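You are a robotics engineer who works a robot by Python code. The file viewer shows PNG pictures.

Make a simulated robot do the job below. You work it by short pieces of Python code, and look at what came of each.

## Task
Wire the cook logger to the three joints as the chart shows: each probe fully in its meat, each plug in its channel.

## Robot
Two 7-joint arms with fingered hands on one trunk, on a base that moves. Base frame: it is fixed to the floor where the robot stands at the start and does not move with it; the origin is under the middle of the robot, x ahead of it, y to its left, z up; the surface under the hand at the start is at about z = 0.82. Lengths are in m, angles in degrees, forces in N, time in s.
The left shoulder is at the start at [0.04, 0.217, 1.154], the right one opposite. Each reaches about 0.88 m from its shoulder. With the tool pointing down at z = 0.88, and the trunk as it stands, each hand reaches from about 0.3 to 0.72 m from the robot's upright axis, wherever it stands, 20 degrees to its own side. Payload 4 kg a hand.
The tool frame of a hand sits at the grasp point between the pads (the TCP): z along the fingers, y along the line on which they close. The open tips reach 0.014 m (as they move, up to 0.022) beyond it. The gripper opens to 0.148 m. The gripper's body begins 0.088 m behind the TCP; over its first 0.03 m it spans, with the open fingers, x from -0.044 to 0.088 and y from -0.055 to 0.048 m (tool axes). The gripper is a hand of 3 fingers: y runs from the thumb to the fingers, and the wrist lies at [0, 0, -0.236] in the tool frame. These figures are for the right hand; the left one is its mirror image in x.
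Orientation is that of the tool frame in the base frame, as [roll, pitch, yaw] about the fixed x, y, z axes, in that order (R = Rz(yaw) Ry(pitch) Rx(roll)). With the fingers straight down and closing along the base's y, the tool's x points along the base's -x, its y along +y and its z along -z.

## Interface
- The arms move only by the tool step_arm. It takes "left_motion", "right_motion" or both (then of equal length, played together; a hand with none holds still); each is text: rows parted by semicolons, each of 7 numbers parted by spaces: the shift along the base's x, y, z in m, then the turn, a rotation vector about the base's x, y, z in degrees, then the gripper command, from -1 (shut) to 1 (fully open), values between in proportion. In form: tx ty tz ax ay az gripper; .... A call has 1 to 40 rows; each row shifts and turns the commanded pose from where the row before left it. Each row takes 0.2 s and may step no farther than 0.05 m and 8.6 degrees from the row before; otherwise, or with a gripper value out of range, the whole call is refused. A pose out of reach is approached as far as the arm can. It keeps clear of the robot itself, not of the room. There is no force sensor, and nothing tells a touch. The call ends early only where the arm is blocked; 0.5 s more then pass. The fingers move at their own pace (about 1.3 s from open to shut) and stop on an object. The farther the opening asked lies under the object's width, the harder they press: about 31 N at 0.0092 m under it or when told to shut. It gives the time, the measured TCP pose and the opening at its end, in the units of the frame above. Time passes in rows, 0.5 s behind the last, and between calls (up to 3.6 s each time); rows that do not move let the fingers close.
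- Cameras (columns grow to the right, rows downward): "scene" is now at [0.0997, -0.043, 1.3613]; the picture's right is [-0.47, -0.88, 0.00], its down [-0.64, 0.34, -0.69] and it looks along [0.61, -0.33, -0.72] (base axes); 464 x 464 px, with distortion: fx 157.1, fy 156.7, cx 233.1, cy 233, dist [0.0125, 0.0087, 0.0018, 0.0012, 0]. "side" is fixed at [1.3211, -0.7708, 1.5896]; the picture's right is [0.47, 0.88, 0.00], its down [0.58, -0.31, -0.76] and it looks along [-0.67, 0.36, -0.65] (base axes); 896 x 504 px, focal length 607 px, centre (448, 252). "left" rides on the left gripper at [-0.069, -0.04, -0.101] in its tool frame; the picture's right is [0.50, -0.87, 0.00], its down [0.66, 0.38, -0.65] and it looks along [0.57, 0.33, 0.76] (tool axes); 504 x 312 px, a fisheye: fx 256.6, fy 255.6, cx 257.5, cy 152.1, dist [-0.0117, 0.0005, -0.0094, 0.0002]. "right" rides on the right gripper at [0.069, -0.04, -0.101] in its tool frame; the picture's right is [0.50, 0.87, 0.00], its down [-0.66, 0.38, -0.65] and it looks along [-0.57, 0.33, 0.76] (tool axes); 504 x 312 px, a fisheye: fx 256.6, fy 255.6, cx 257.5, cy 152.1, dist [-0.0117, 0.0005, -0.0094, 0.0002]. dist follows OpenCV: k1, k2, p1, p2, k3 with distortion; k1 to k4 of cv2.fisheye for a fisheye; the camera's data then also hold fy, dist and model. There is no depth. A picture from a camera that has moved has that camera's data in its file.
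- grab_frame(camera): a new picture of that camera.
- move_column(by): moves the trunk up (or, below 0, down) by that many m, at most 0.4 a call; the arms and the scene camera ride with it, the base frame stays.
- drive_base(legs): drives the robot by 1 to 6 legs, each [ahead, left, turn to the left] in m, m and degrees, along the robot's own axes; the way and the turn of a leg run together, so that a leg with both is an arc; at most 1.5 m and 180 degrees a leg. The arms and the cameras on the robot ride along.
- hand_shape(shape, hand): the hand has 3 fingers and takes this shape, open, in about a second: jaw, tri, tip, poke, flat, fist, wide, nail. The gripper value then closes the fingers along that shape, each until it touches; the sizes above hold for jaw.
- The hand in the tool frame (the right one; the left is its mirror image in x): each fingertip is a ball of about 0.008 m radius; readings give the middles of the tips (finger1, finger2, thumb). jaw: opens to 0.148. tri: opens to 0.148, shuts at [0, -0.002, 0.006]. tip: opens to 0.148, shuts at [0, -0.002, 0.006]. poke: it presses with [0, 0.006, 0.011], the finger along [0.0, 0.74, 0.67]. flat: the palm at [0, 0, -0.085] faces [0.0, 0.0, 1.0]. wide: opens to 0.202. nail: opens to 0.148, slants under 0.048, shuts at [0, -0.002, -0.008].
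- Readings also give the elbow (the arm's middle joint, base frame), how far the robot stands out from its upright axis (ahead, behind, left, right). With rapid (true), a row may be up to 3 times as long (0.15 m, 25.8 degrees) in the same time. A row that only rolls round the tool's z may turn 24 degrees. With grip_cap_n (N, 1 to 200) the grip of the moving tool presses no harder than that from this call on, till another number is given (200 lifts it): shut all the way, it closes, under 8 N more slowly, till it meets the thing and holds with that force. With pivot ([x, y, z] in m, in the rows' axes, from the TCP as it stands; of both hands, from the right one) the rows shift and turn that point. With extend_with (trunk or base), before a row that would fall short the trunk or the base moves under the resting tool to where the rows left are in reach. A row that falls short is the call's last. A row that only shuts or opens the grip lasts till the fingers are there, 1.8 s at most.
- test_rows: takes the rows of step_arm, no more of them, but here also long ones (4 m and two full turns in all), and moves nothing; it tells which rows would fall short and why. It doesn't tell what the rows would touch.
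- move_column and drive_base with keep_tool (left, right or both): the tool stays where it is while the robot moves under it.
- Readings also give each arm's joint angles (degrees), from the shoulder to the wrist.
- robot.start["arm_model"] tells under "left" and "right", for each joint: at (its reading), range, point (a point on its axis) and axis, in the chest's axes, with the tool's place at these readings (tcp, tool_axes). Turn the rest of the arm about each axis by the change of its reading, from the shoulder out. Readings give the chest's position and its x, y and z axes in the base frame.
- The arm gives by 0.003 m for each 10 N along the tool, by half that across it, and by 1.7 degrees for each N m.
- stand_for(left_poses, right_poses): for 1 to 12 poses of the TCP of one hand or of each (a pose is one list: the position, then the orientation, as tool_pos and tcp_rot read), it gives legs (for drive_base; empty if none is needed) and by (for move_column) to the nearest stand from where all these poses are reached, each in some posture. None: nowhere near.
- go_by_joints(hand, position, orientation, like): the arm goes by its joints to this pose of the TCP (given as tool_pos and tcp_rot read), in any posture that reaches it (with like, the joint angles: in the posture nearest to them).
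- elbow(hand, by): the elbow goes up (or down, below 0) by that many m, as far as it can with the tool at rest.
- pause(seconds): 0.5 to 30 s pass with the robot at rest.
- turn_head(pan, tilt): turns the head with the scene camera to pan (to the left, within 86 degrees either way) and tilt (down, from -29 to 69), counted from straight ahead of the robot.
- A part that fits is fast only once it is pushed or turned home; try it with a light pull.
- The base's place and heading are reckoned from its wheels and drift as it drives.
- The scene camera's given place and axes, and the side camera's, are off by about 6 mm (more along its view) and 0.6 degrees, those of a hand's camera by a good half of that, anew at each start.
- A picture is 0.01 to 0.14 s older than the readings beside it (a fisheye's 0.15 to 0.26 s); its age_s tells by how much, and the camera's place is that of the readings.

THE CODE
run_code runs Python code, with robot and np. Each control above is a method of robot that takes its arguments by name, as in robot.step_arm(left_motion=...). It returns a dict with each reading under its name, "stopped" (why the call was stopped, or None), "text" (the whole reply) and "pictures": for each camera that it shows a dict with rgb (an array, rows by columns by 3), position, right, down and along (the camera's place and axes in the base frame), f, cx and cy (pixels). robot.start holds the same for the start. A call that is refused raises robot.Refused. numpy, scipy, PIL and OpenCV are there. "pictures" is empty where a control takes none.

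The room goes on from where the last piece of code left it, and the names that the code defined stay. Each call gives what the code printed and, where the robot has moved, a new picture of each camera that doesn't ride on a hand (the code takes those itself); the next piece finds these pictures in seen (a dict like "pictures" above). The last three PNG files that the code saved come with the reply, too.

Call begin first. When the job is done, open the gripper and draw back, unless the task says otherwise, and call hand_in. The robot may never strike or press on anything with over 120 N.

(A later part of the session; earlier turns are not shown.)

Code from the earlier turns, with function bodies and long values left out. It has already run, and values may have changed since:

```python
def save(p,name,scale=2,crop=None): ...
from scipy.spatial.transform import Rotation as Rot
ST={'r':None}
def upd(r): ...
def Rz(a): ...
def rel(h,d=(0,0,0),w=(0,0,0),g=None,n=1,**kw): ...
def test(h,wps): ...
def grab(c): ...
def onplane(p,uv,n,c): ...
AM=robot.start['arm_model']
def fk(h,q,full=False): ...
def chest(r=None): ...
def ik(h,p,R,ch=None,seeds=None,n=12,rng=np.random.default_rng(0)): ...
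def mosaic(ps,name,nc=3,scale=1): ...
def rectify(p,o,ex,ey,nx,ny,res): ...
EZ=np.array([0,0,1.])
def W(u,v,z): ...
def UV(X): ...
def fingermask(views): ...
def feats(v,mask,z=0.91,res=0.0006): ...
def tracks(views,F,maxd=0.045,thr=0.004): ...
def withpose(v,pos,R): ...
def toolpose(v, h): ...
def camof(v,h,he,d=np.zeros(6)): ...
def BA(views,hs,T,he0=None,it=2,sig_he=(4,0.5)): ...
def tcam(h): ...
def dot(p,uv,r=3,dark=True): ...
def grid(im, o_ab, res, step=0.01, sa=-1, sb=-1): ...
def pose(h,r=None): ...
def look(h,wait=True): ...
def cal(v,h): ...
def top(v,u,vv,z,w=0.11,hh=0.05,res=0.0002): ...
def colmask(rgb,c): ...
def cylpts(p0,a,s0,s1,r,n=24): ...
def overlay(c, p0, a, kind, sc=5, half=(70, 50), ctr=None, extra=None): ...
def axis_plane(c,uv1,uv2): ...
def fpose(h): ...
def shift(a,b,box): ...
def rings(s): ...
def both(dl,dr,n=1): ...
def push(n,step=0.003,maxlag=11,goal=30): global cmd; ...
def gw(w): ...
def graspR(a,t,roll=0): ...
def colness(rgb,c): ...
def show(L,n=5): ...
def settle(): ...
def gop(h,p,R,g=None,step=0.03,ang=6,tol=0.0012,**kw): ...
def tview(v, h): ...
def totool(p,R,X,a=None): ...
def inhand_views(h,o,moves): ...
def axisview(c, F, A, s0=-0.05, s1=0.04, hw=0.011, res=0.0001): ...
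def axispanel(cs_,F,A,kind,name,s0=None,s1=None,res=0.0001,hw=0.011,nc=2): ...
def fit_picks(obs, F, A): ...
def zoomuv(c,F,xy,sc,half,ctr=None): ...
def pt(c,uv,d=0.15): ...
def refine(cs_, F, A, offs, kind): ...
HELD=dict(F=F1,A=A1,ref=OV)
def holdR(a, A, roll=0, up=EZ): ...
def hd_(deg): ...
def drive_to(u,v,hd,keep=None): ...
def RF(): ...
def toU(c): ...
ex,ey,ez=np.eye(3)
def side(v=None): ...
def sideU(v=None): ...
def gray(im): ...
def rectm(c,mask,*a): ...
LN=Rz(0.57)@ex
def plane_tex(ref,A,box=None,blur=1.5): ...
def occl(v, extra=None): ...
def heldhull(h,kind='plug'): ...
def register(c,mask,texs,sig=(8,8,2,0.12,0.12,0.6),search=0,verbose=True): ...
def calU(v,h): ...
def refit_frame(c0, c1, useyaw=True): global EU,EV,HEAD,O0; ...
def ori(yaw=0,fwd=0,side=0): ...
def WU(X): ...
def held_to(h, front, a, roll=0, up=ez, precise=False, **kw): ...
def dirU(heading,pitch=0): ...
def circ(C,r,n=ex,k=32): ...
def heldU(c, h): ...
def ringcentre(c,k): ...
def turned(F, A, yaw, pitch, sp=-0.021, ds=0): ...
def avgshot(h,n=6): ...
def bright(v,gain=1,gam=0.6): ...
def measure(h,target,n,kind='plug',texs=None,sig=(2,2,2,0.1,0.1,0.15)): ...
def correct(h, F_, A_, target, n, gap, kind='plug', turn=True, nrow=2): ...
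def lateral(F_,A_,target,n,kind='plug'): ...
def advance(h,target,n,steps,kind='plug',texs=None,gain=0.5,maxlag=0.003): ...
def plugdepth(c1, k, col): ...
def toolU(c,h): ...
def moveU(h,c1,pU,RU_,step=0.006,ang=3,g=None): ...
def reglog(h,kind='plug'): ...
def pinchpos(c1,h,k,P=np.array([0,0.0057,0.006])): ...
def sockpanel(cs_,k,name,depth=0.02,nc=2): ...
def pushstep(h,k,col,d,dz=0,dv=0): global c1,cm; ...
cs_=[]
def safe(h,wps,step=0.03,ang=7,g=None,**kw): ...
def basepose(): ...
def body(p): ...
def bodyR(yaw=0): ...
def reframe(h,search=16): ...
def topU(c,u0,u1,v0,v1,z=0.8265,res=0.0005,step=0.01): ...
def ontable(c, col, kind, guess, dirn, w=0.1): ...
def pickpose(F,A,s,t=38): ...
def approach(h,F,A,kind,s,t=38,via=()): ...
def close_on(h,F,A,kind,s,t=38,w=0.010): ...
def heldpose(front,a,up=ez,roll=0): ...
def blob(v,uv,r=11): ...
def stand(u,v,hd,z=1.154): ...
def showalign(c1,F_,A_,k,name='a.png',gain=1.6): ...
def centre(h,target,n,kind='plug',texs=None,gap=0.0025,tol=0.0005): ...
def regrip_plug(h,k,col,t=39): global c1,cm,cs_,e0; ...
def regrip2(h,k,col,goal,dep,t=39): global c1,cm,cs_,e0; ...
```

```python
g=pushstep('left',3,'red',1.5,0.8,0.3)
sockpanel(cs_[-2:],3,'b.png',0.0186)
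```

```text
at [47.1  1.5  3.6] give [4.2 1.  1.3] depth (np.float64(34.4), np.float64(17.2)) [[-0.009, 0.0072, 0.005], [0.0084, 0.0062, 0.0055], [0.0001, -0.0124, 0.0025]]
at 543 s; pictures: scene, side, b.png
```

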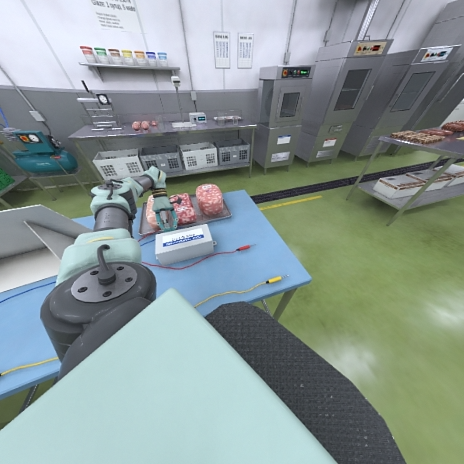

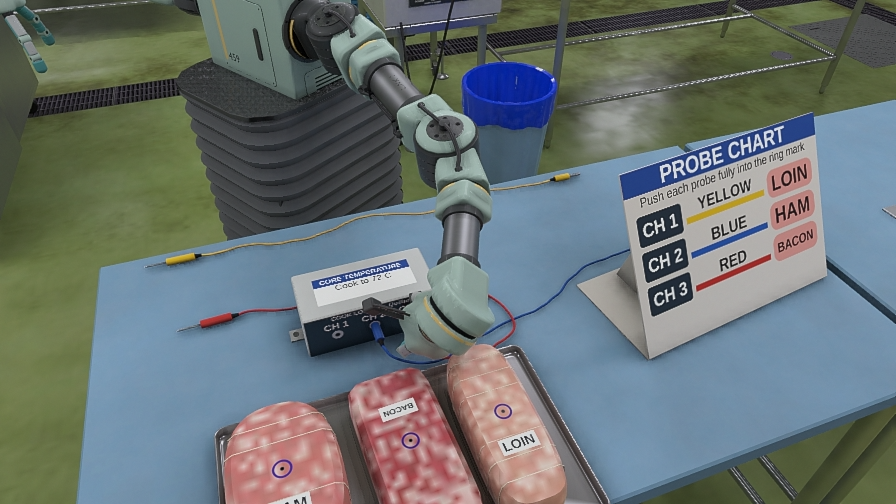

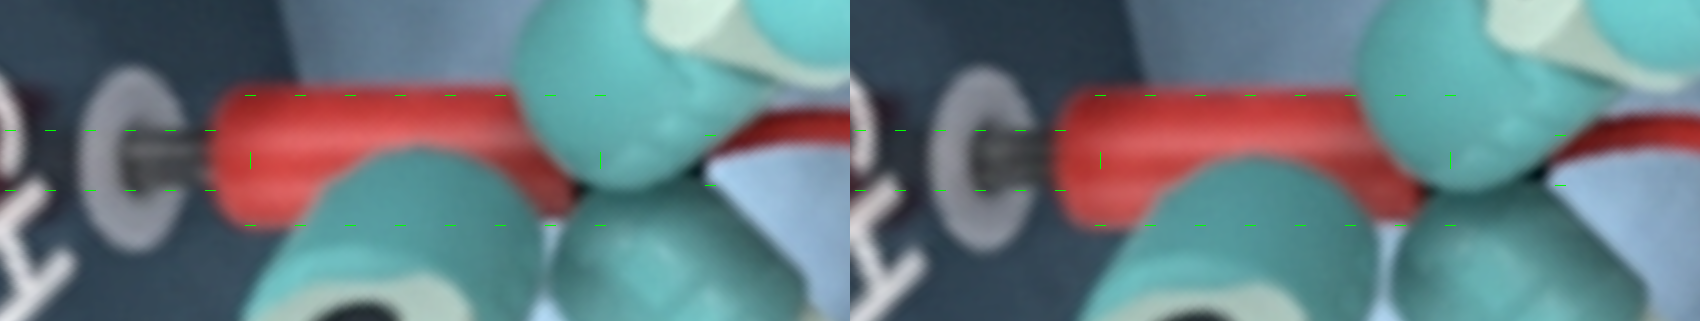

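```python
g=pushstep('left',3,'red',1.5,0,0)
if g[0]<5.5: g=pushstep('left',3,'red',1.5,0,0)
sockpanel(cs_[-4:],3,'b.png',0.0186)
```

```text
at [46.8  1.3  3.5] give [5.5 0.8 1.1] depth (np.float64(9.6), np.float64(18.2)) [[-0.009, 0.0072, 0.005], [0.0084, 0.0062, 0.0055], [0.0001, -0.0124, 0.0025]]
at [45.2  1.   3.8] give [5.3 0.4 1.4] depth (np.float64(11.4), np.float64(20.0)) [[-0.0098, 0.0081, 0.0048], [0.0082, 0.0083, 0.0049], [0.0001, -0.0124, 0.0025]]
at 550 s; pictures: scene, side, b.png
```

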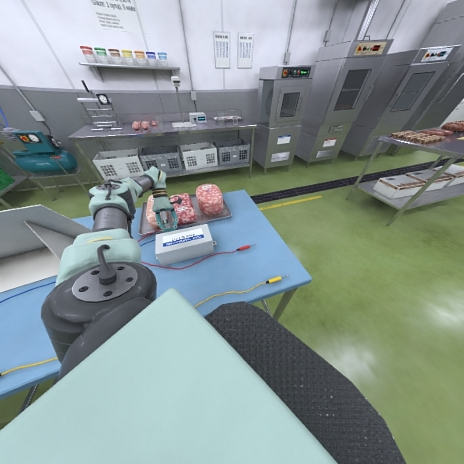

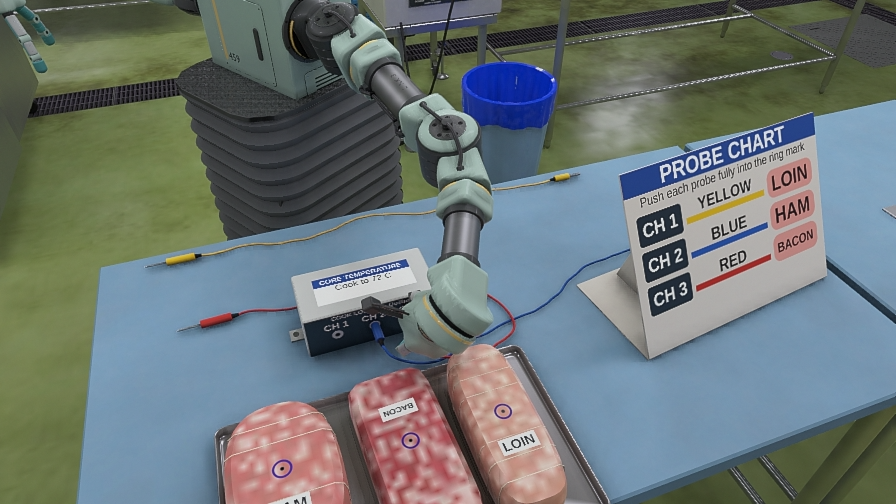

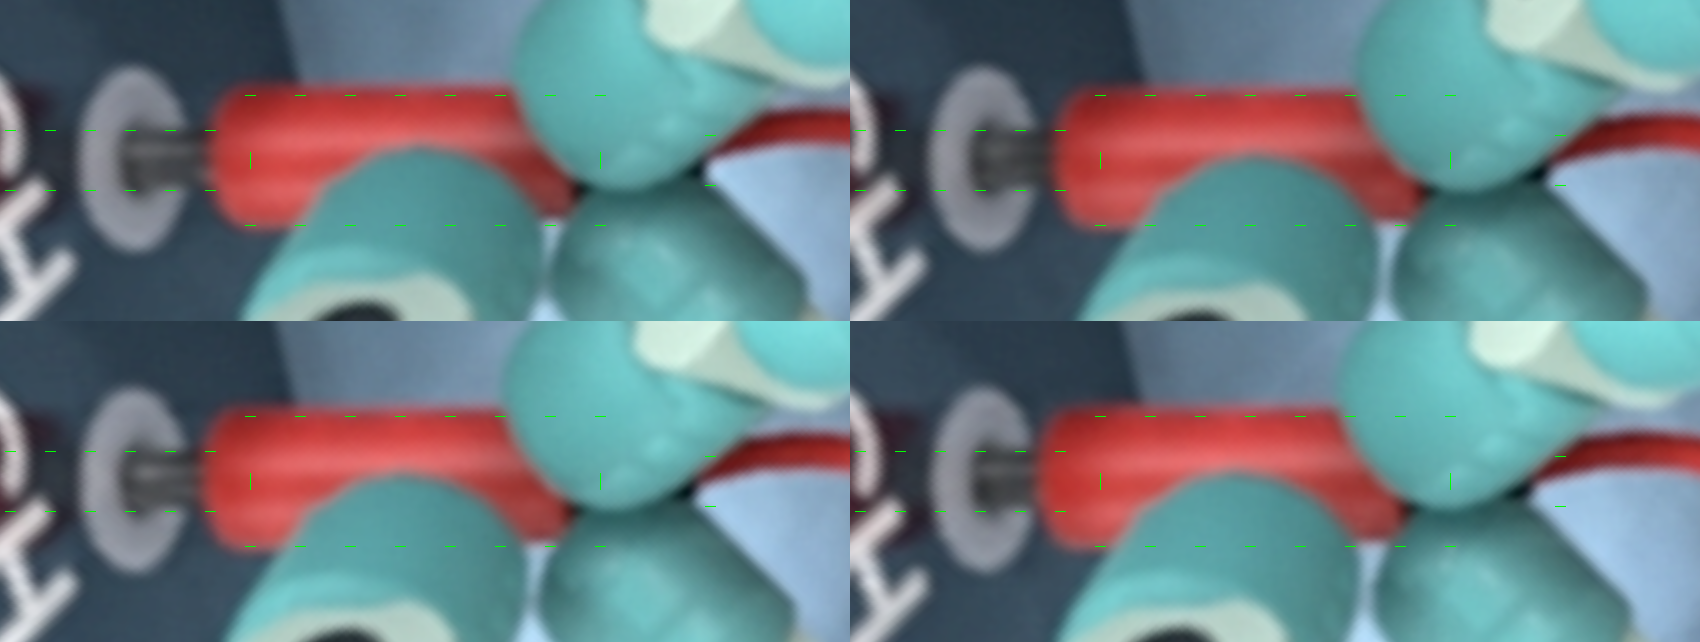

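```python
for i in range(4):
    g=pushstep('left',3,'red',1.5,0,0)
    if g[0]>6.3 or max(abs(t[0]) for t in ST['r']['left_fingertips'][:2])>0.0112: break
sockpanel(cs_[-4:],3,'b.png',0.025)
```

```text
at [42.2  1.   3.8] give [3.9 0.4 1.5] depth (np.float64(14.4), np.float64(22.2)) [[-0.0098, 0.0081, 0.0048], [0.0082, 0.0083, 0.0049], [0.0001, -0.0124, 0.0025]]
at [42.1  0.8  3.8] give [5.3 0.3 1.5] depth (np.float64(14.8), np.float64(22.8)) [[-0.0098, 0.0081, 0.0048], [0.0082, 0.0083, 0.0049], [0.0001, -0.0124, 0.0025]]
at [38.8  1.   2.1] give [ 3.5  0.5 -0.3] depth (np.float64(20.2), np.float64(26.2)) [[-0.0095, 0.0042, 0.0051], [0.0093, 0.004, 0.0042], [0.0002, -0.0061, 0.0015]]
at [38.6  1.1  2.4] give [4.8 0.5 0. ] depth (np.float64(21.0), np.float64(25.8)) [[-0.0095, 0.0042, 0.0051], [0.0083, 0.0057, 0.005], [-0.0003, -0.0033, -0.0011]]
at 560 s; pictures: scene, side, b.png
```

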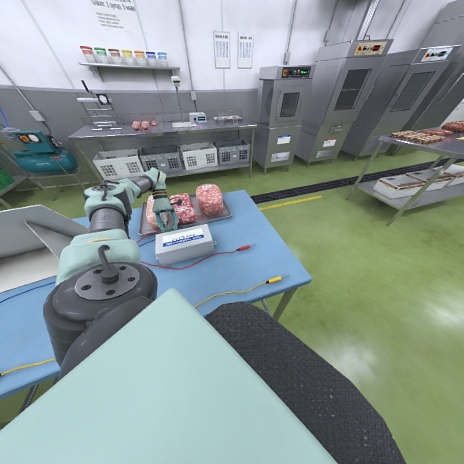

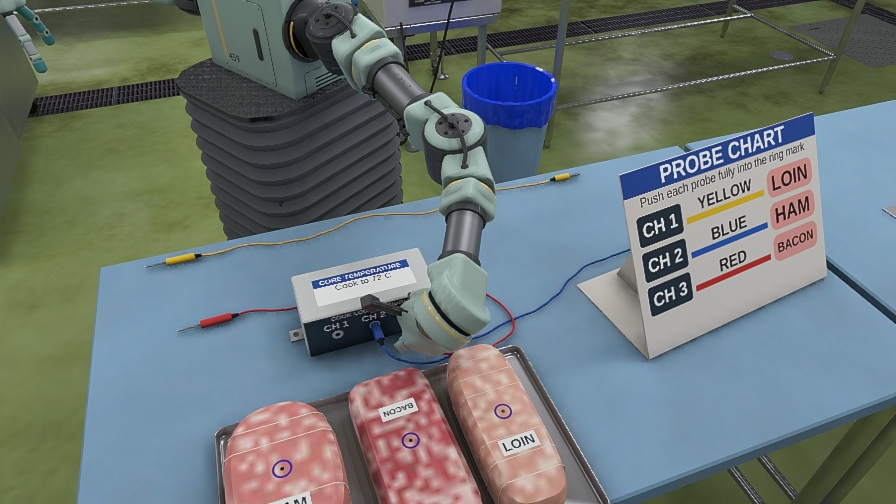

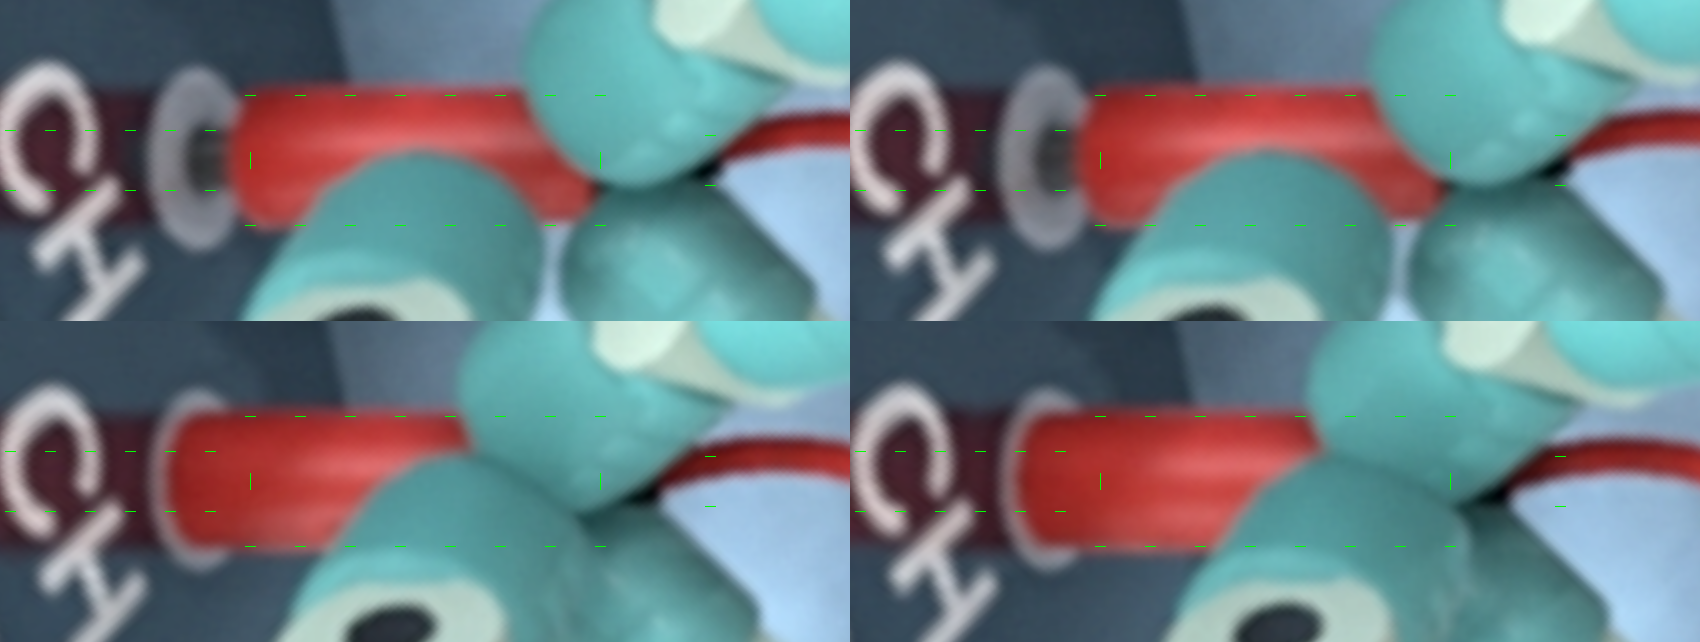

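```python
h='left';Lo=RF()@LN
rel(h,Lo*0.004,n=2);rel(h,g=gw(0.022));settle();rel(h,Lo*0.008,n=2);settle()
c1,v=reglog(h);print(pinchpos(c1,h,3),plugdepth(c1,3,'red'));ca=c1
rel(h,(0,0,0.03),n=4);settle();c1,v=reglog(h);print(pinchpos(c1,h,3),plugdepth(c1,3,'red'),plugdepth(c1,2,'blue'))
sockpanel([ca,c1],3,'b.png',0.030);save(c1,'a.png',2)
print(ST['r']['left_joint angles'])
```

```text
[46.4237  0.9392  2.7094] (np.float64(30.0), np.float64(30.6))
[46.8826  0.6911 32.1933] None (np.float64(29.8), np.float64(30.2))
[76.3, 74.8, -86.8, 41.1, -135.2, 156.9, 139.4]
at 566 s; pictures: scene, side, b.png, a.png
```

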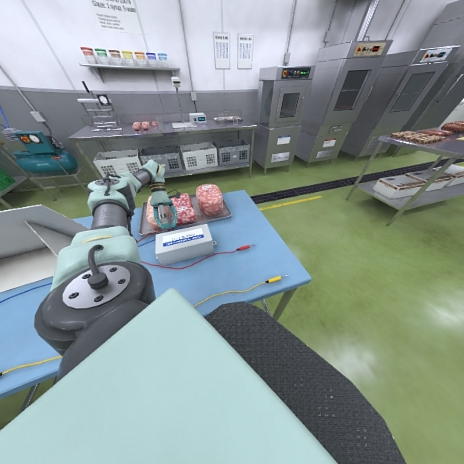

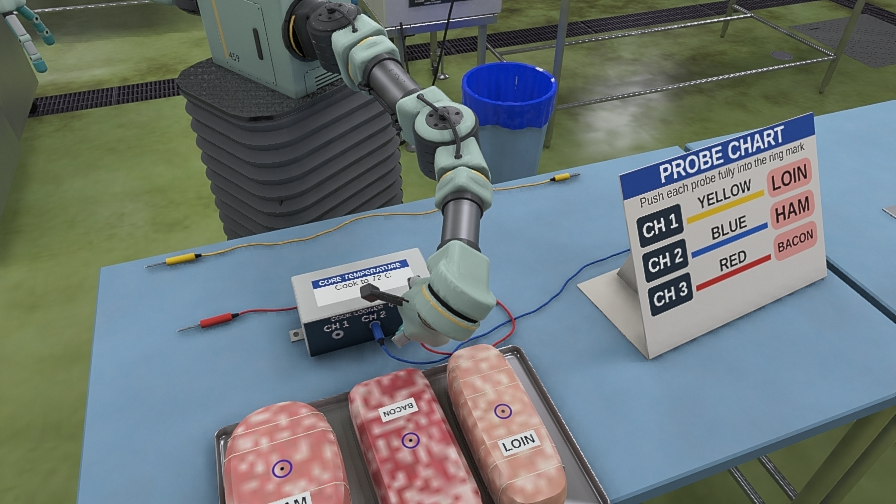

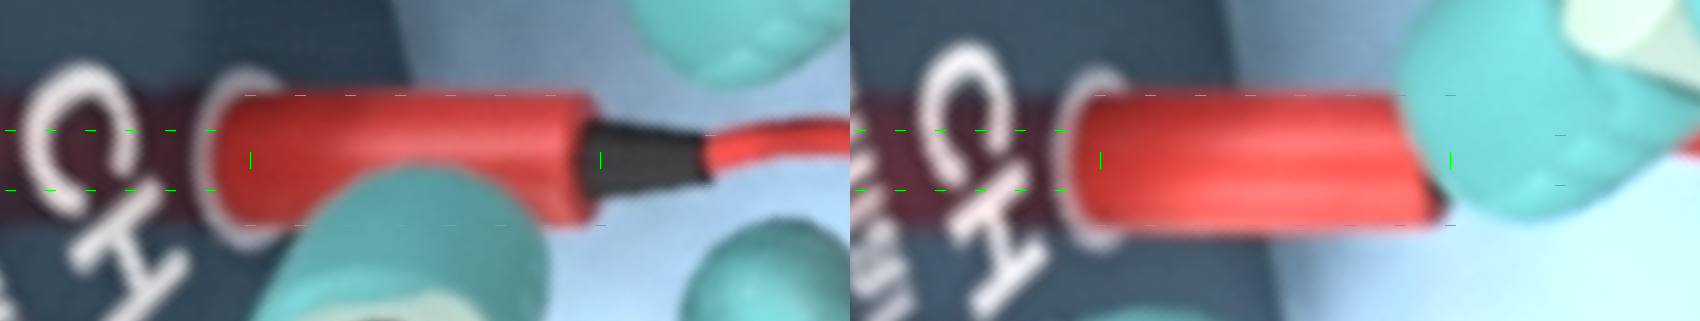

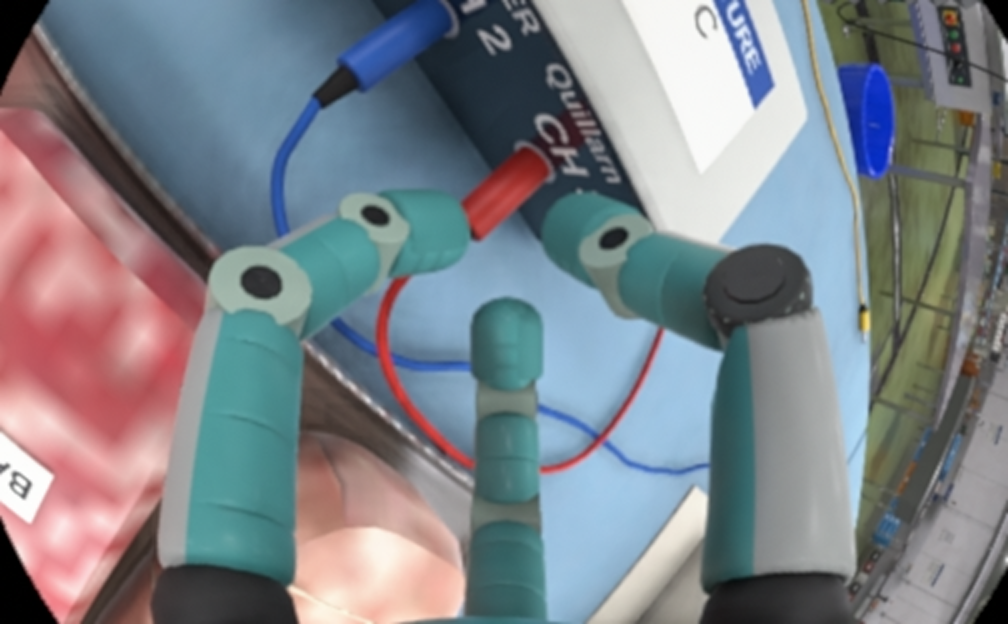

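```python
print(AM['left']['range'])
h='left';p,R=pose(h);print(UV(p))
a=RF()@(-LN)
wps=[(W(0.40,0.50,0.93),graspR(a,30)),(W(0.39,0.50,0.97),graspR(a,15)),(W(0.38,0.50,1.0),graspR(a,0)),(W(0.36,0.50,1.02),Rz(-30)@graspR(a,0)),(W(0.34,0.50,1.03),Rz(-60)@graspR(a,0))]
print(test(h,wps))
wps2=[(W(0.40,0.50,0.93),graspR(a,30)),(W(0.39,0.50,0.97),graspR(a,15)),(W(0.38,0.50,1.0),graspR(a,0)),(W(0.36,0.50,1.02),Rz(30)@graspR(a,0)),(W(0.34,0.50,1.03),Rz(60)@graspR(a,0))]
print(test(h,wps2))
print(Rot.from_matrix(graspR(a,0)@ori(0).T).as_rotvec(degrees=True))
```

```text
[[-66.0, 170.0], [-23.0, 147.0], [-147.0, 147.0], [2.0, 144.0], [-164.0, 164.0], [-164.0, 164.0], [-172.0, 172.0]]
[0.4044 0.4947 0.9018]
left hand would fall short: row 2 (row 2: joint 7 at its end (1 is at the shoulder); short by 0.02 m and 8.0 degrees; another posture of the arm reaches the last pose; with extend_with the robot looks for a place from which the rows are in reach)
left fingertips at the last pose, as now bent (base frame): [[0.675, -0.51, 1.024], [0.707, -0.497, 1.024], [0.68, -0.477, 1.024]]
left hand would fall short: row 2, 4, 5 (row 2: joint 7 at its end (1 is at the shoulder); short by 0.02 m and 8.0 degrees; another posture of the arm reaches the last pose; with extend_with the robot looks for a place from which the rows are in reach)
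left fingertips at the last pose, as now bent (base frame): [[0.706, -0.498, 1.024], [0.68, -0.477, 1.024], [0.676, -0.51, 1.024]]
[  0.     0.   -89.43]
at 566 s; pictures: scene, side
```

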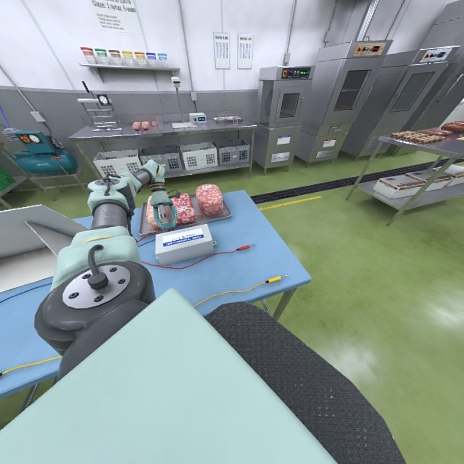

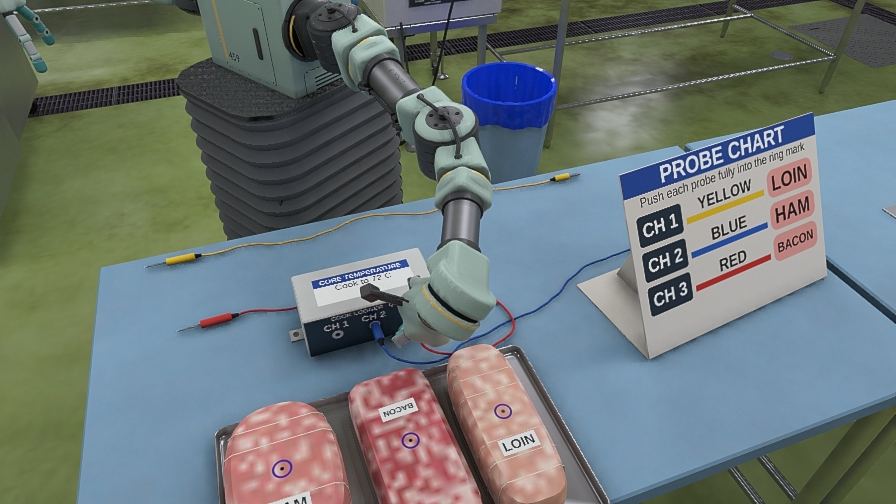

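```python
wps=[(W(0.40,0.50,0.93),Rz(-5)@graspR(a,32)),(W(0.39,0.50,0.97),Rz(-25)@graspR(a,20)),(W(0.36,0.50,1.0),Rz(-50)@graspR(a,10)),(W(0.32,0.50,1.02),Rz(-80)@graspR(a,0)),(W(0.26,0.45,1.03),Rz(-110)@graspR(a,0))]
print(safe(h,wps))
v=look(h);save(v,'a.png',2)
```

```text
left [0.26  0.449 1.031] [90.3, 96.7, -65.9, 127.1, -128.9, 140.5, 107.4]
True
at 574 s; pictures: scene, side, a.png
```

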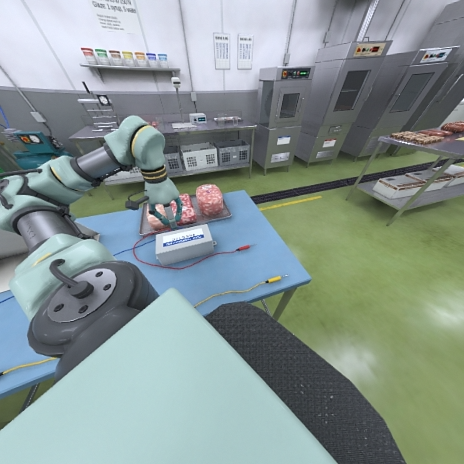

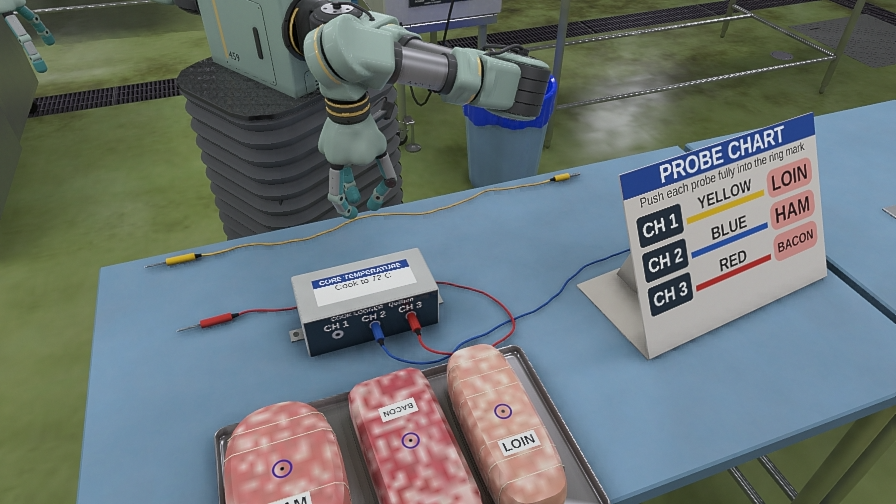

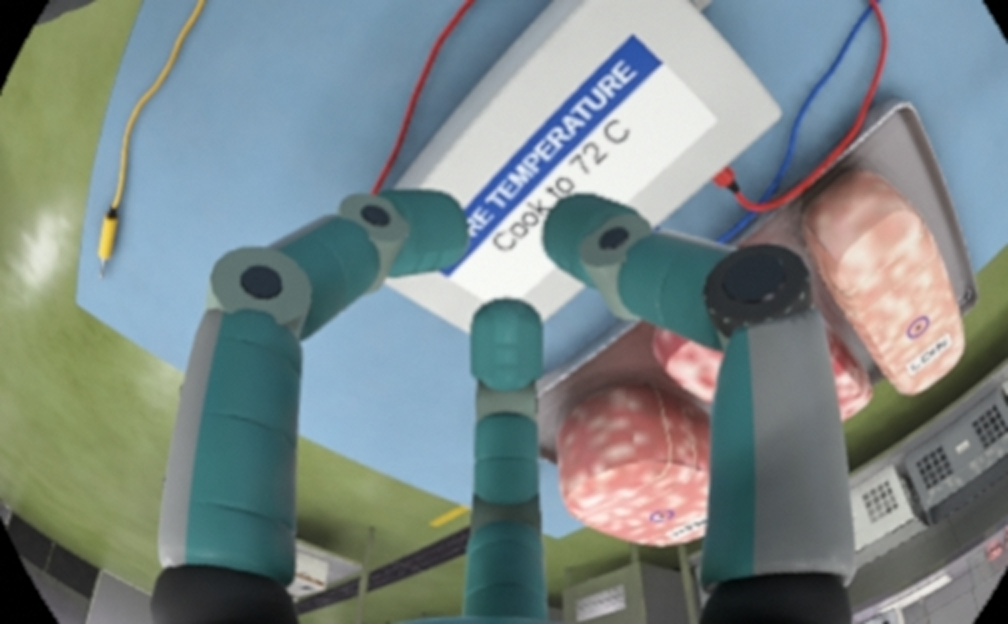

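```python
print(basepose())
print(safe('left',[(W(0.16,0.58,1.03),ori(180))]))
r=drive_to(-0.33,0.50,-25,keep='left')
r=drive_to(-0.35,0.55,0,keep='left')
upd(robot.turn_head(pan=0,tilt=50))
v=look('left');save(v,'a.png',2)
```

```text
(array([-0.2748,  0.4262]), np.float64(-57.775247950527664))
left hand would fall short: row 1 (row 1: joint 4 at its end (1 is at the shoulder); short by 0.011 m and 1.0 degrees; the last pose is in reach with the trunk moved by -0.05 m; with extend_with the robot looks for a place from which the rows are in reach)
False
base (array([-0.3264,  0.4976]), np.float64(-25.375247950527665)) R [-0.14   0.01   1.081] [105.7, 68.1, -77.4, 115.8, -128.9, 144.2, 25.2] L [0.259 0.446 1.032]
base (array([-0.3446,  0.541 ]), np.float64(-5.6752479505276625)) R [-0.001  0.145  1.079] [105.7, 68.0, -77.3, 116.0, -128.9, 144.3, 25.4] L [0.26  0.445 1.031]
at 585 s; pictures: scene, side, a.png
```

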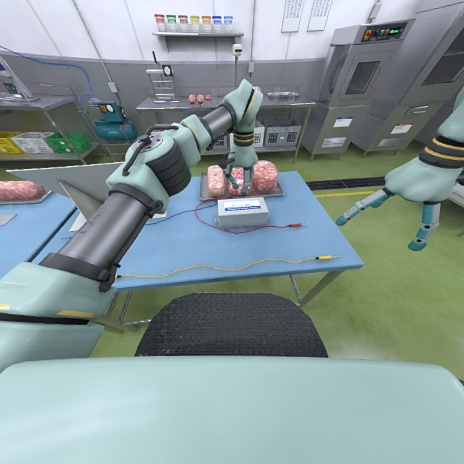

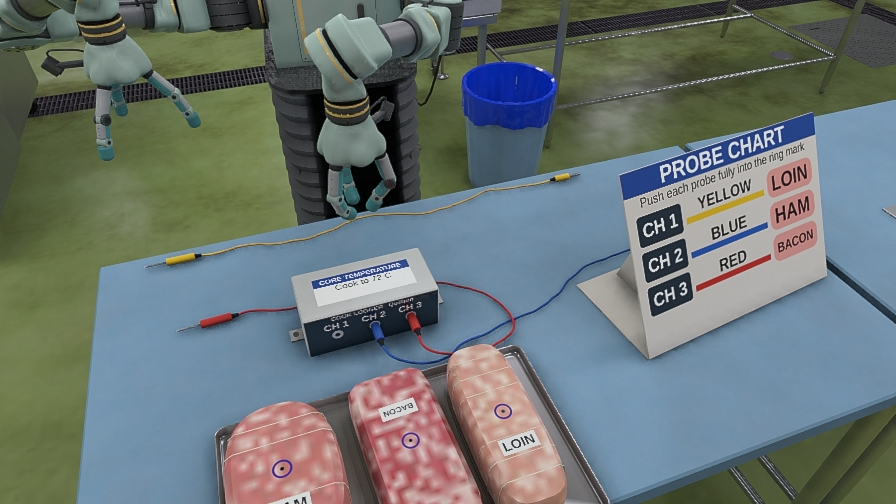

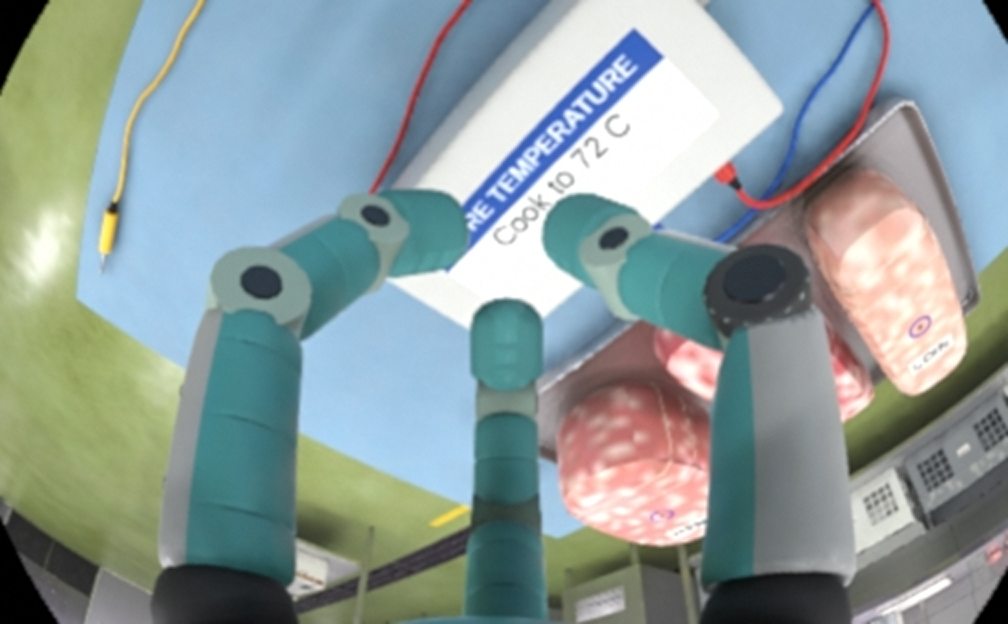

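```python
print(ST['r']['left_joint angles'])
HELD['hand']=None
v=reframe('left');print(basepose())
print(safe('left',[(W(0.16,0.60,1.0),ori(180))]))
```

```text
[98.9, -7.9, -81.5, 35.9, -135.1, 126.6, 75.7]
reg [ 0.83  1.08 -1.08 -0.    0.01  0.48] ncc 0.990 [6276]
frame [ 0.2818 -0.9479  0.    ] -7.706465016585104
(array([-0.344 ,  0.5374]), np.float64(-5.193534983414897))
left [0.157 0.602 0.999] [91.0, 27.2, -75.3, 99.0, -135.4, 132.2, 119.0]
True
at 588 s; pictures: scene, side
```

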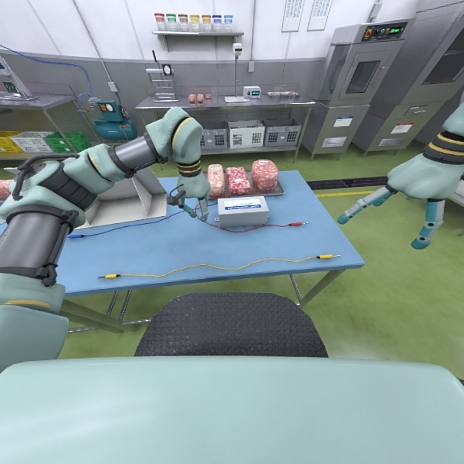

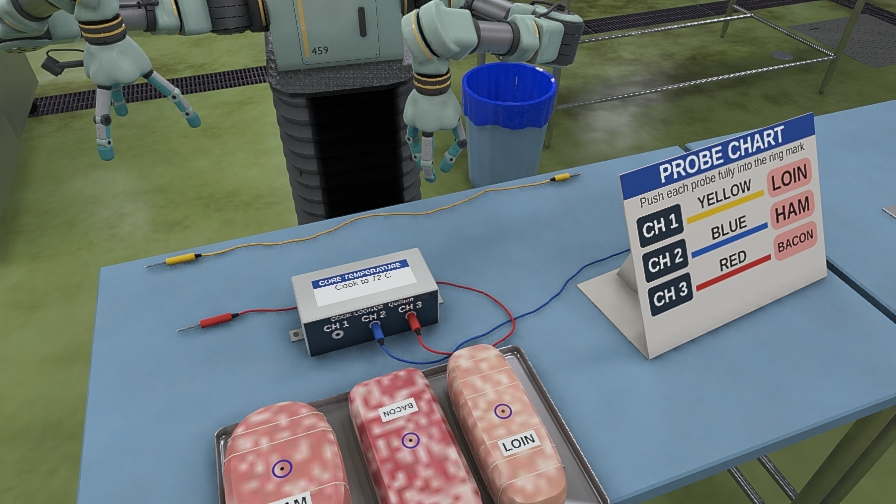

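```python
r=drive_to(-0.37,0.70,0)
print(safe('left',[(W(0.06,0.90,0.95),ori(180))],g=1))
v=look('left');c=calU(v,'left');save(v,'a.png',2)
F,A=ontable(c,'yellow','plug',(0.042,0.935),ey)
axispanel([c],F,A,'plug','b.png',nc=1,hw=0.024)
tg,Rg=pickpose(F,A,0.027);print(test('left',[(tg+0.06*EZ,Rg),(tg,Rg)]))
```

```text
base (array([-0.3741,  0.7041]), np.float64(-0.49353498341489566)) R [0.007 0.346 1.082] [107.0, 67.7, -77.8, 115.3, -129.1, 145.4, 24.3] L [0.122 0.816 0.998]
left [0.06  0.899 0.951] [83.6, 44.0, -73.8, 118.8, -134.7, 128.3, 118.4]
True
yellow plug centre [ 41.4 939.4 826.5] heading 90.9 len 38.2 wid 15.2
every row is in reach
left fingertips at the last pose, as now bent (base frame): [[0.375, -0.051, 0.807], [0.516, -0.067, 0.807], [0.457, 0.037, 0.882]]
at 592 s; pictures: scene, side, a.png, b.png
```

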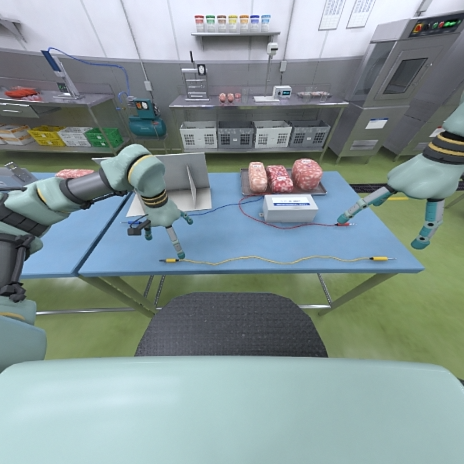

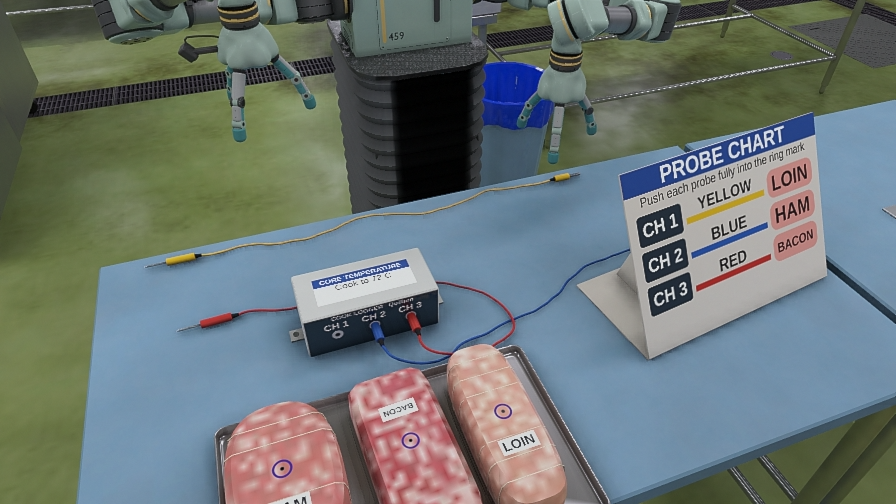

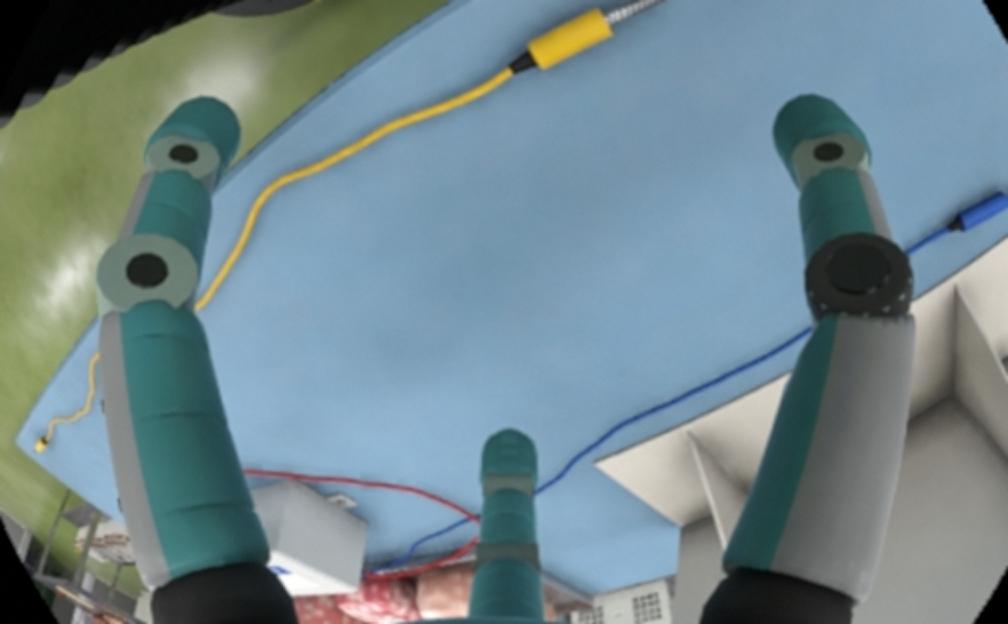

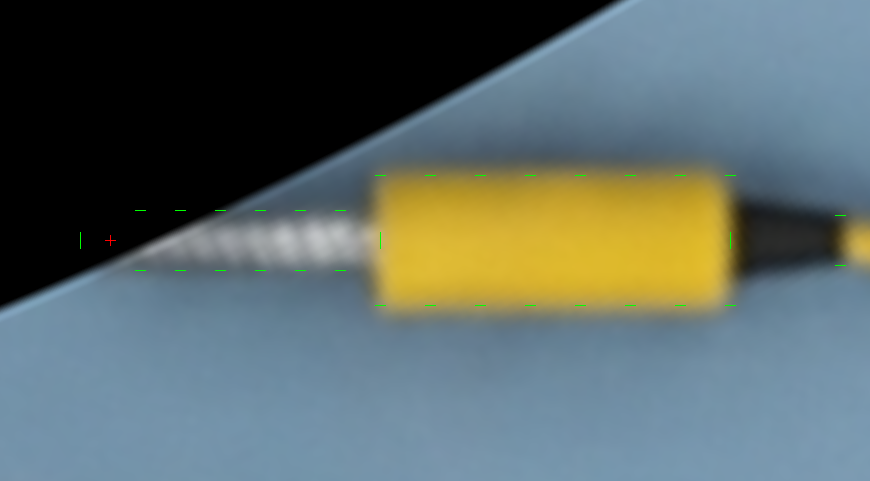

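```python
rel('left',g=gw(0.026));c=approach('left',F,A,'plug',0.027)
save(c,'a.png',2)
```

```text
left uvz [ 43.6 932.4 854.7] err [ 2.1 -0.2  0.9] ang 0.60 w 0.0259 j [92.8, 24.0, -115.7, 114.2, -144.9, 131.3, 134.4]
at 599 s; pictures: scene, side, b.png, a.png
```

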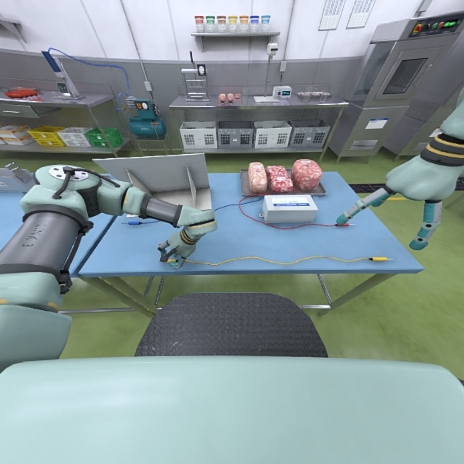

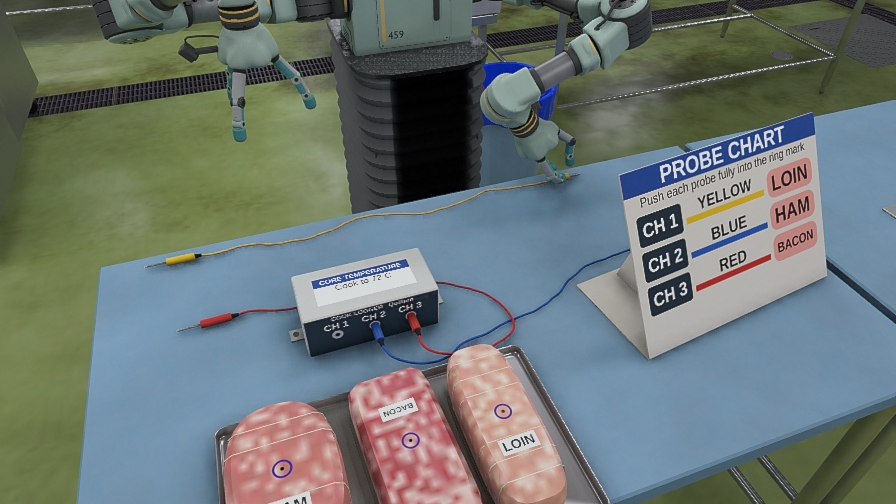

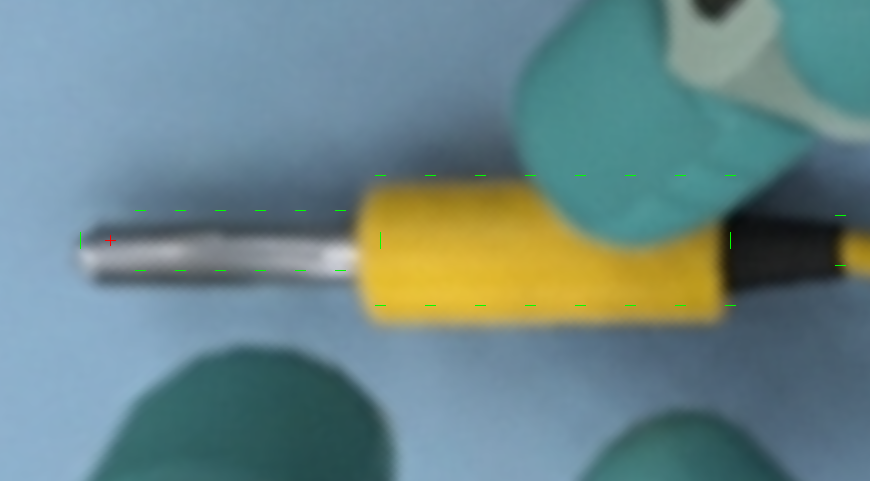

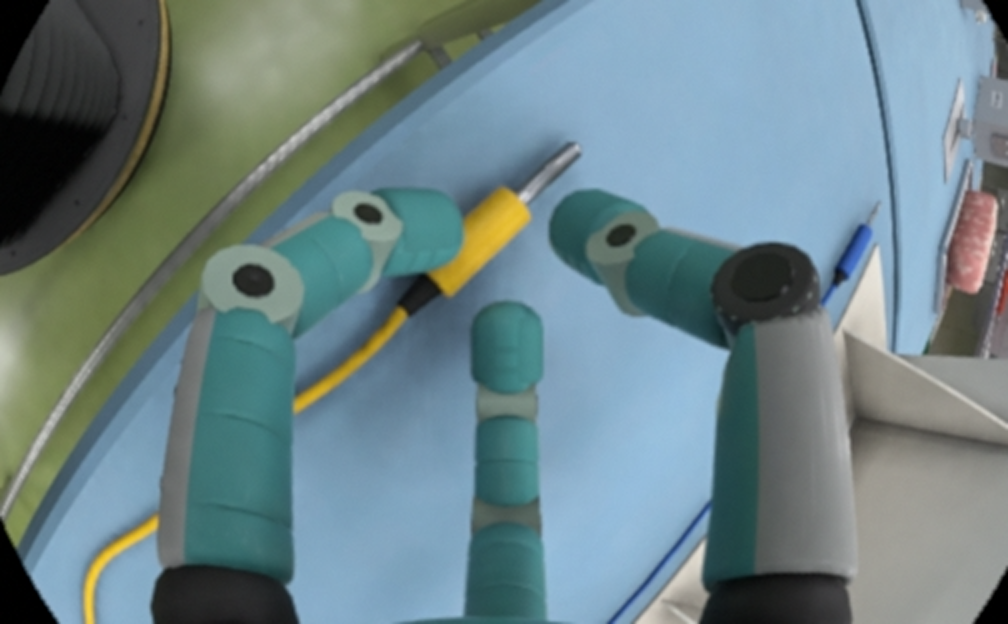

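```python
F=F+np.array([0.0013,0.0003,0])
close_on('left',F,A,'plug',0.027)
print(HELD['F'],HELD['A'])
```

```text
left uvz [ 41.4 933.6 839.2] err [-1.4  0.8  0.2] ang 0.28 w 0.0264 j [91.0, 23.4, -116.5, 112.7, -146.0, 130.6, 134.9]
0.0143 [[-0.0113, 0.0021, 0.004], [0.0111, 0.002, 0.0027], [0.0, -0.0059, 0.002]]
0.0142 [[-0.0113, 0.0021, 0.004], [0.0111, 0.002, 0.0027], [0.0, -0.0059, 0.002]]
[ 0.0013 -0.0107  0.0245] [-0.0029 -0.7858  0.6184]
at 606 s; pictures: scene, side, b.png
```

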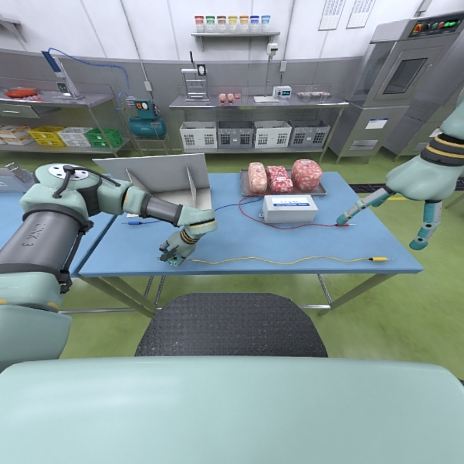

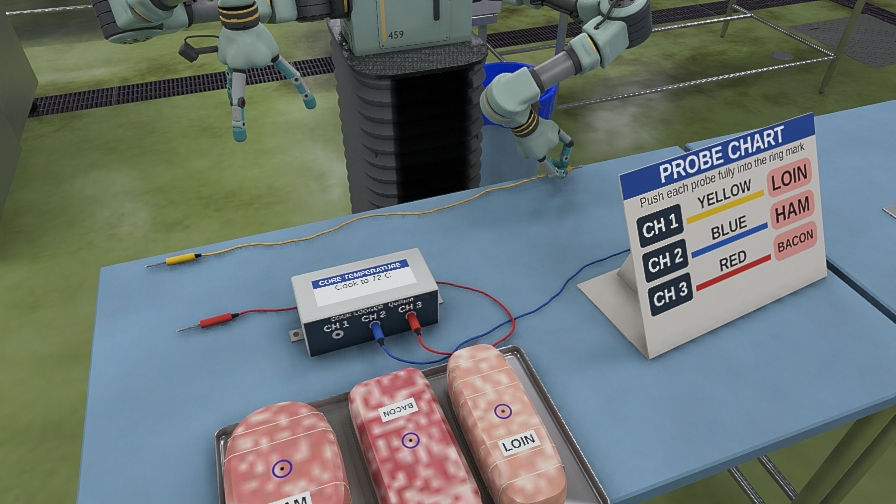

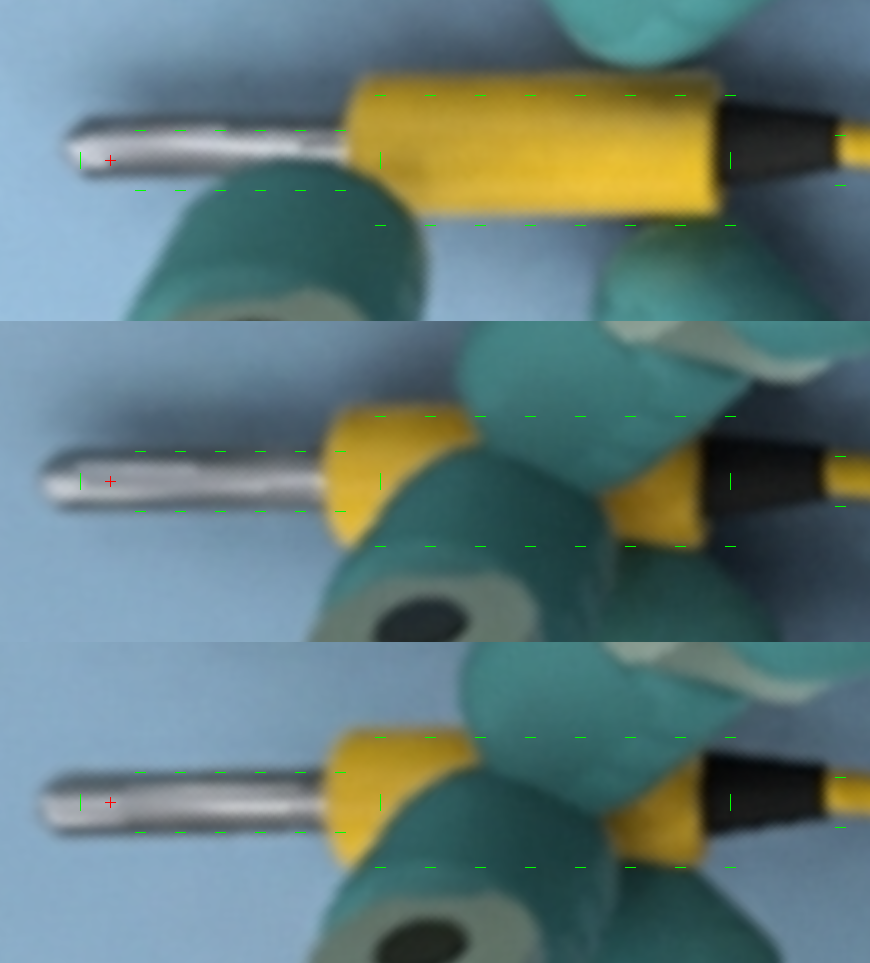

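```python
h='left'
HELD['F'],HELD['A']=turned(HELD['F'],HELD['A'],0,2.5,ds=0.002);print(HELD['F'],HELD['A'])
wps=[heldpose([0.10,0.95,0.87],dirU(80,5)),heldpose([0.17,0.92,0.88],dirU(75,10)),heldpose([0.19,0.80,0.89],dirU(85,15)),heldpose([0.18,0.68,0.89],dirU(100,20))]
print(safe(h,wps,step=0.02))
v=look(h);save(v,'a.png',2);print(ST['r']['left_width'],ST['r']['left_fingertips'])
axispanel([tview(v,h)],HELD['F'],HELD['A'],'plug','b.png',nc=1,hw=0.016)
```

```text
[ 0.0013 -0.0128  0.0249] [-0.003  -0.8121  0.5836]
left [0.183 0.659 0.913] [92.7, -10.8, -99.5, 49.2, -129.4, 122.2, 117.4]
True
0.0142 [[-0.0113, 0.0021, 0.004], [0.0111, 0.002, 0.0027], [0.0, -0.0059, 0.002]]
at 613 s; pictures: scene, side, a.png, b.png
```

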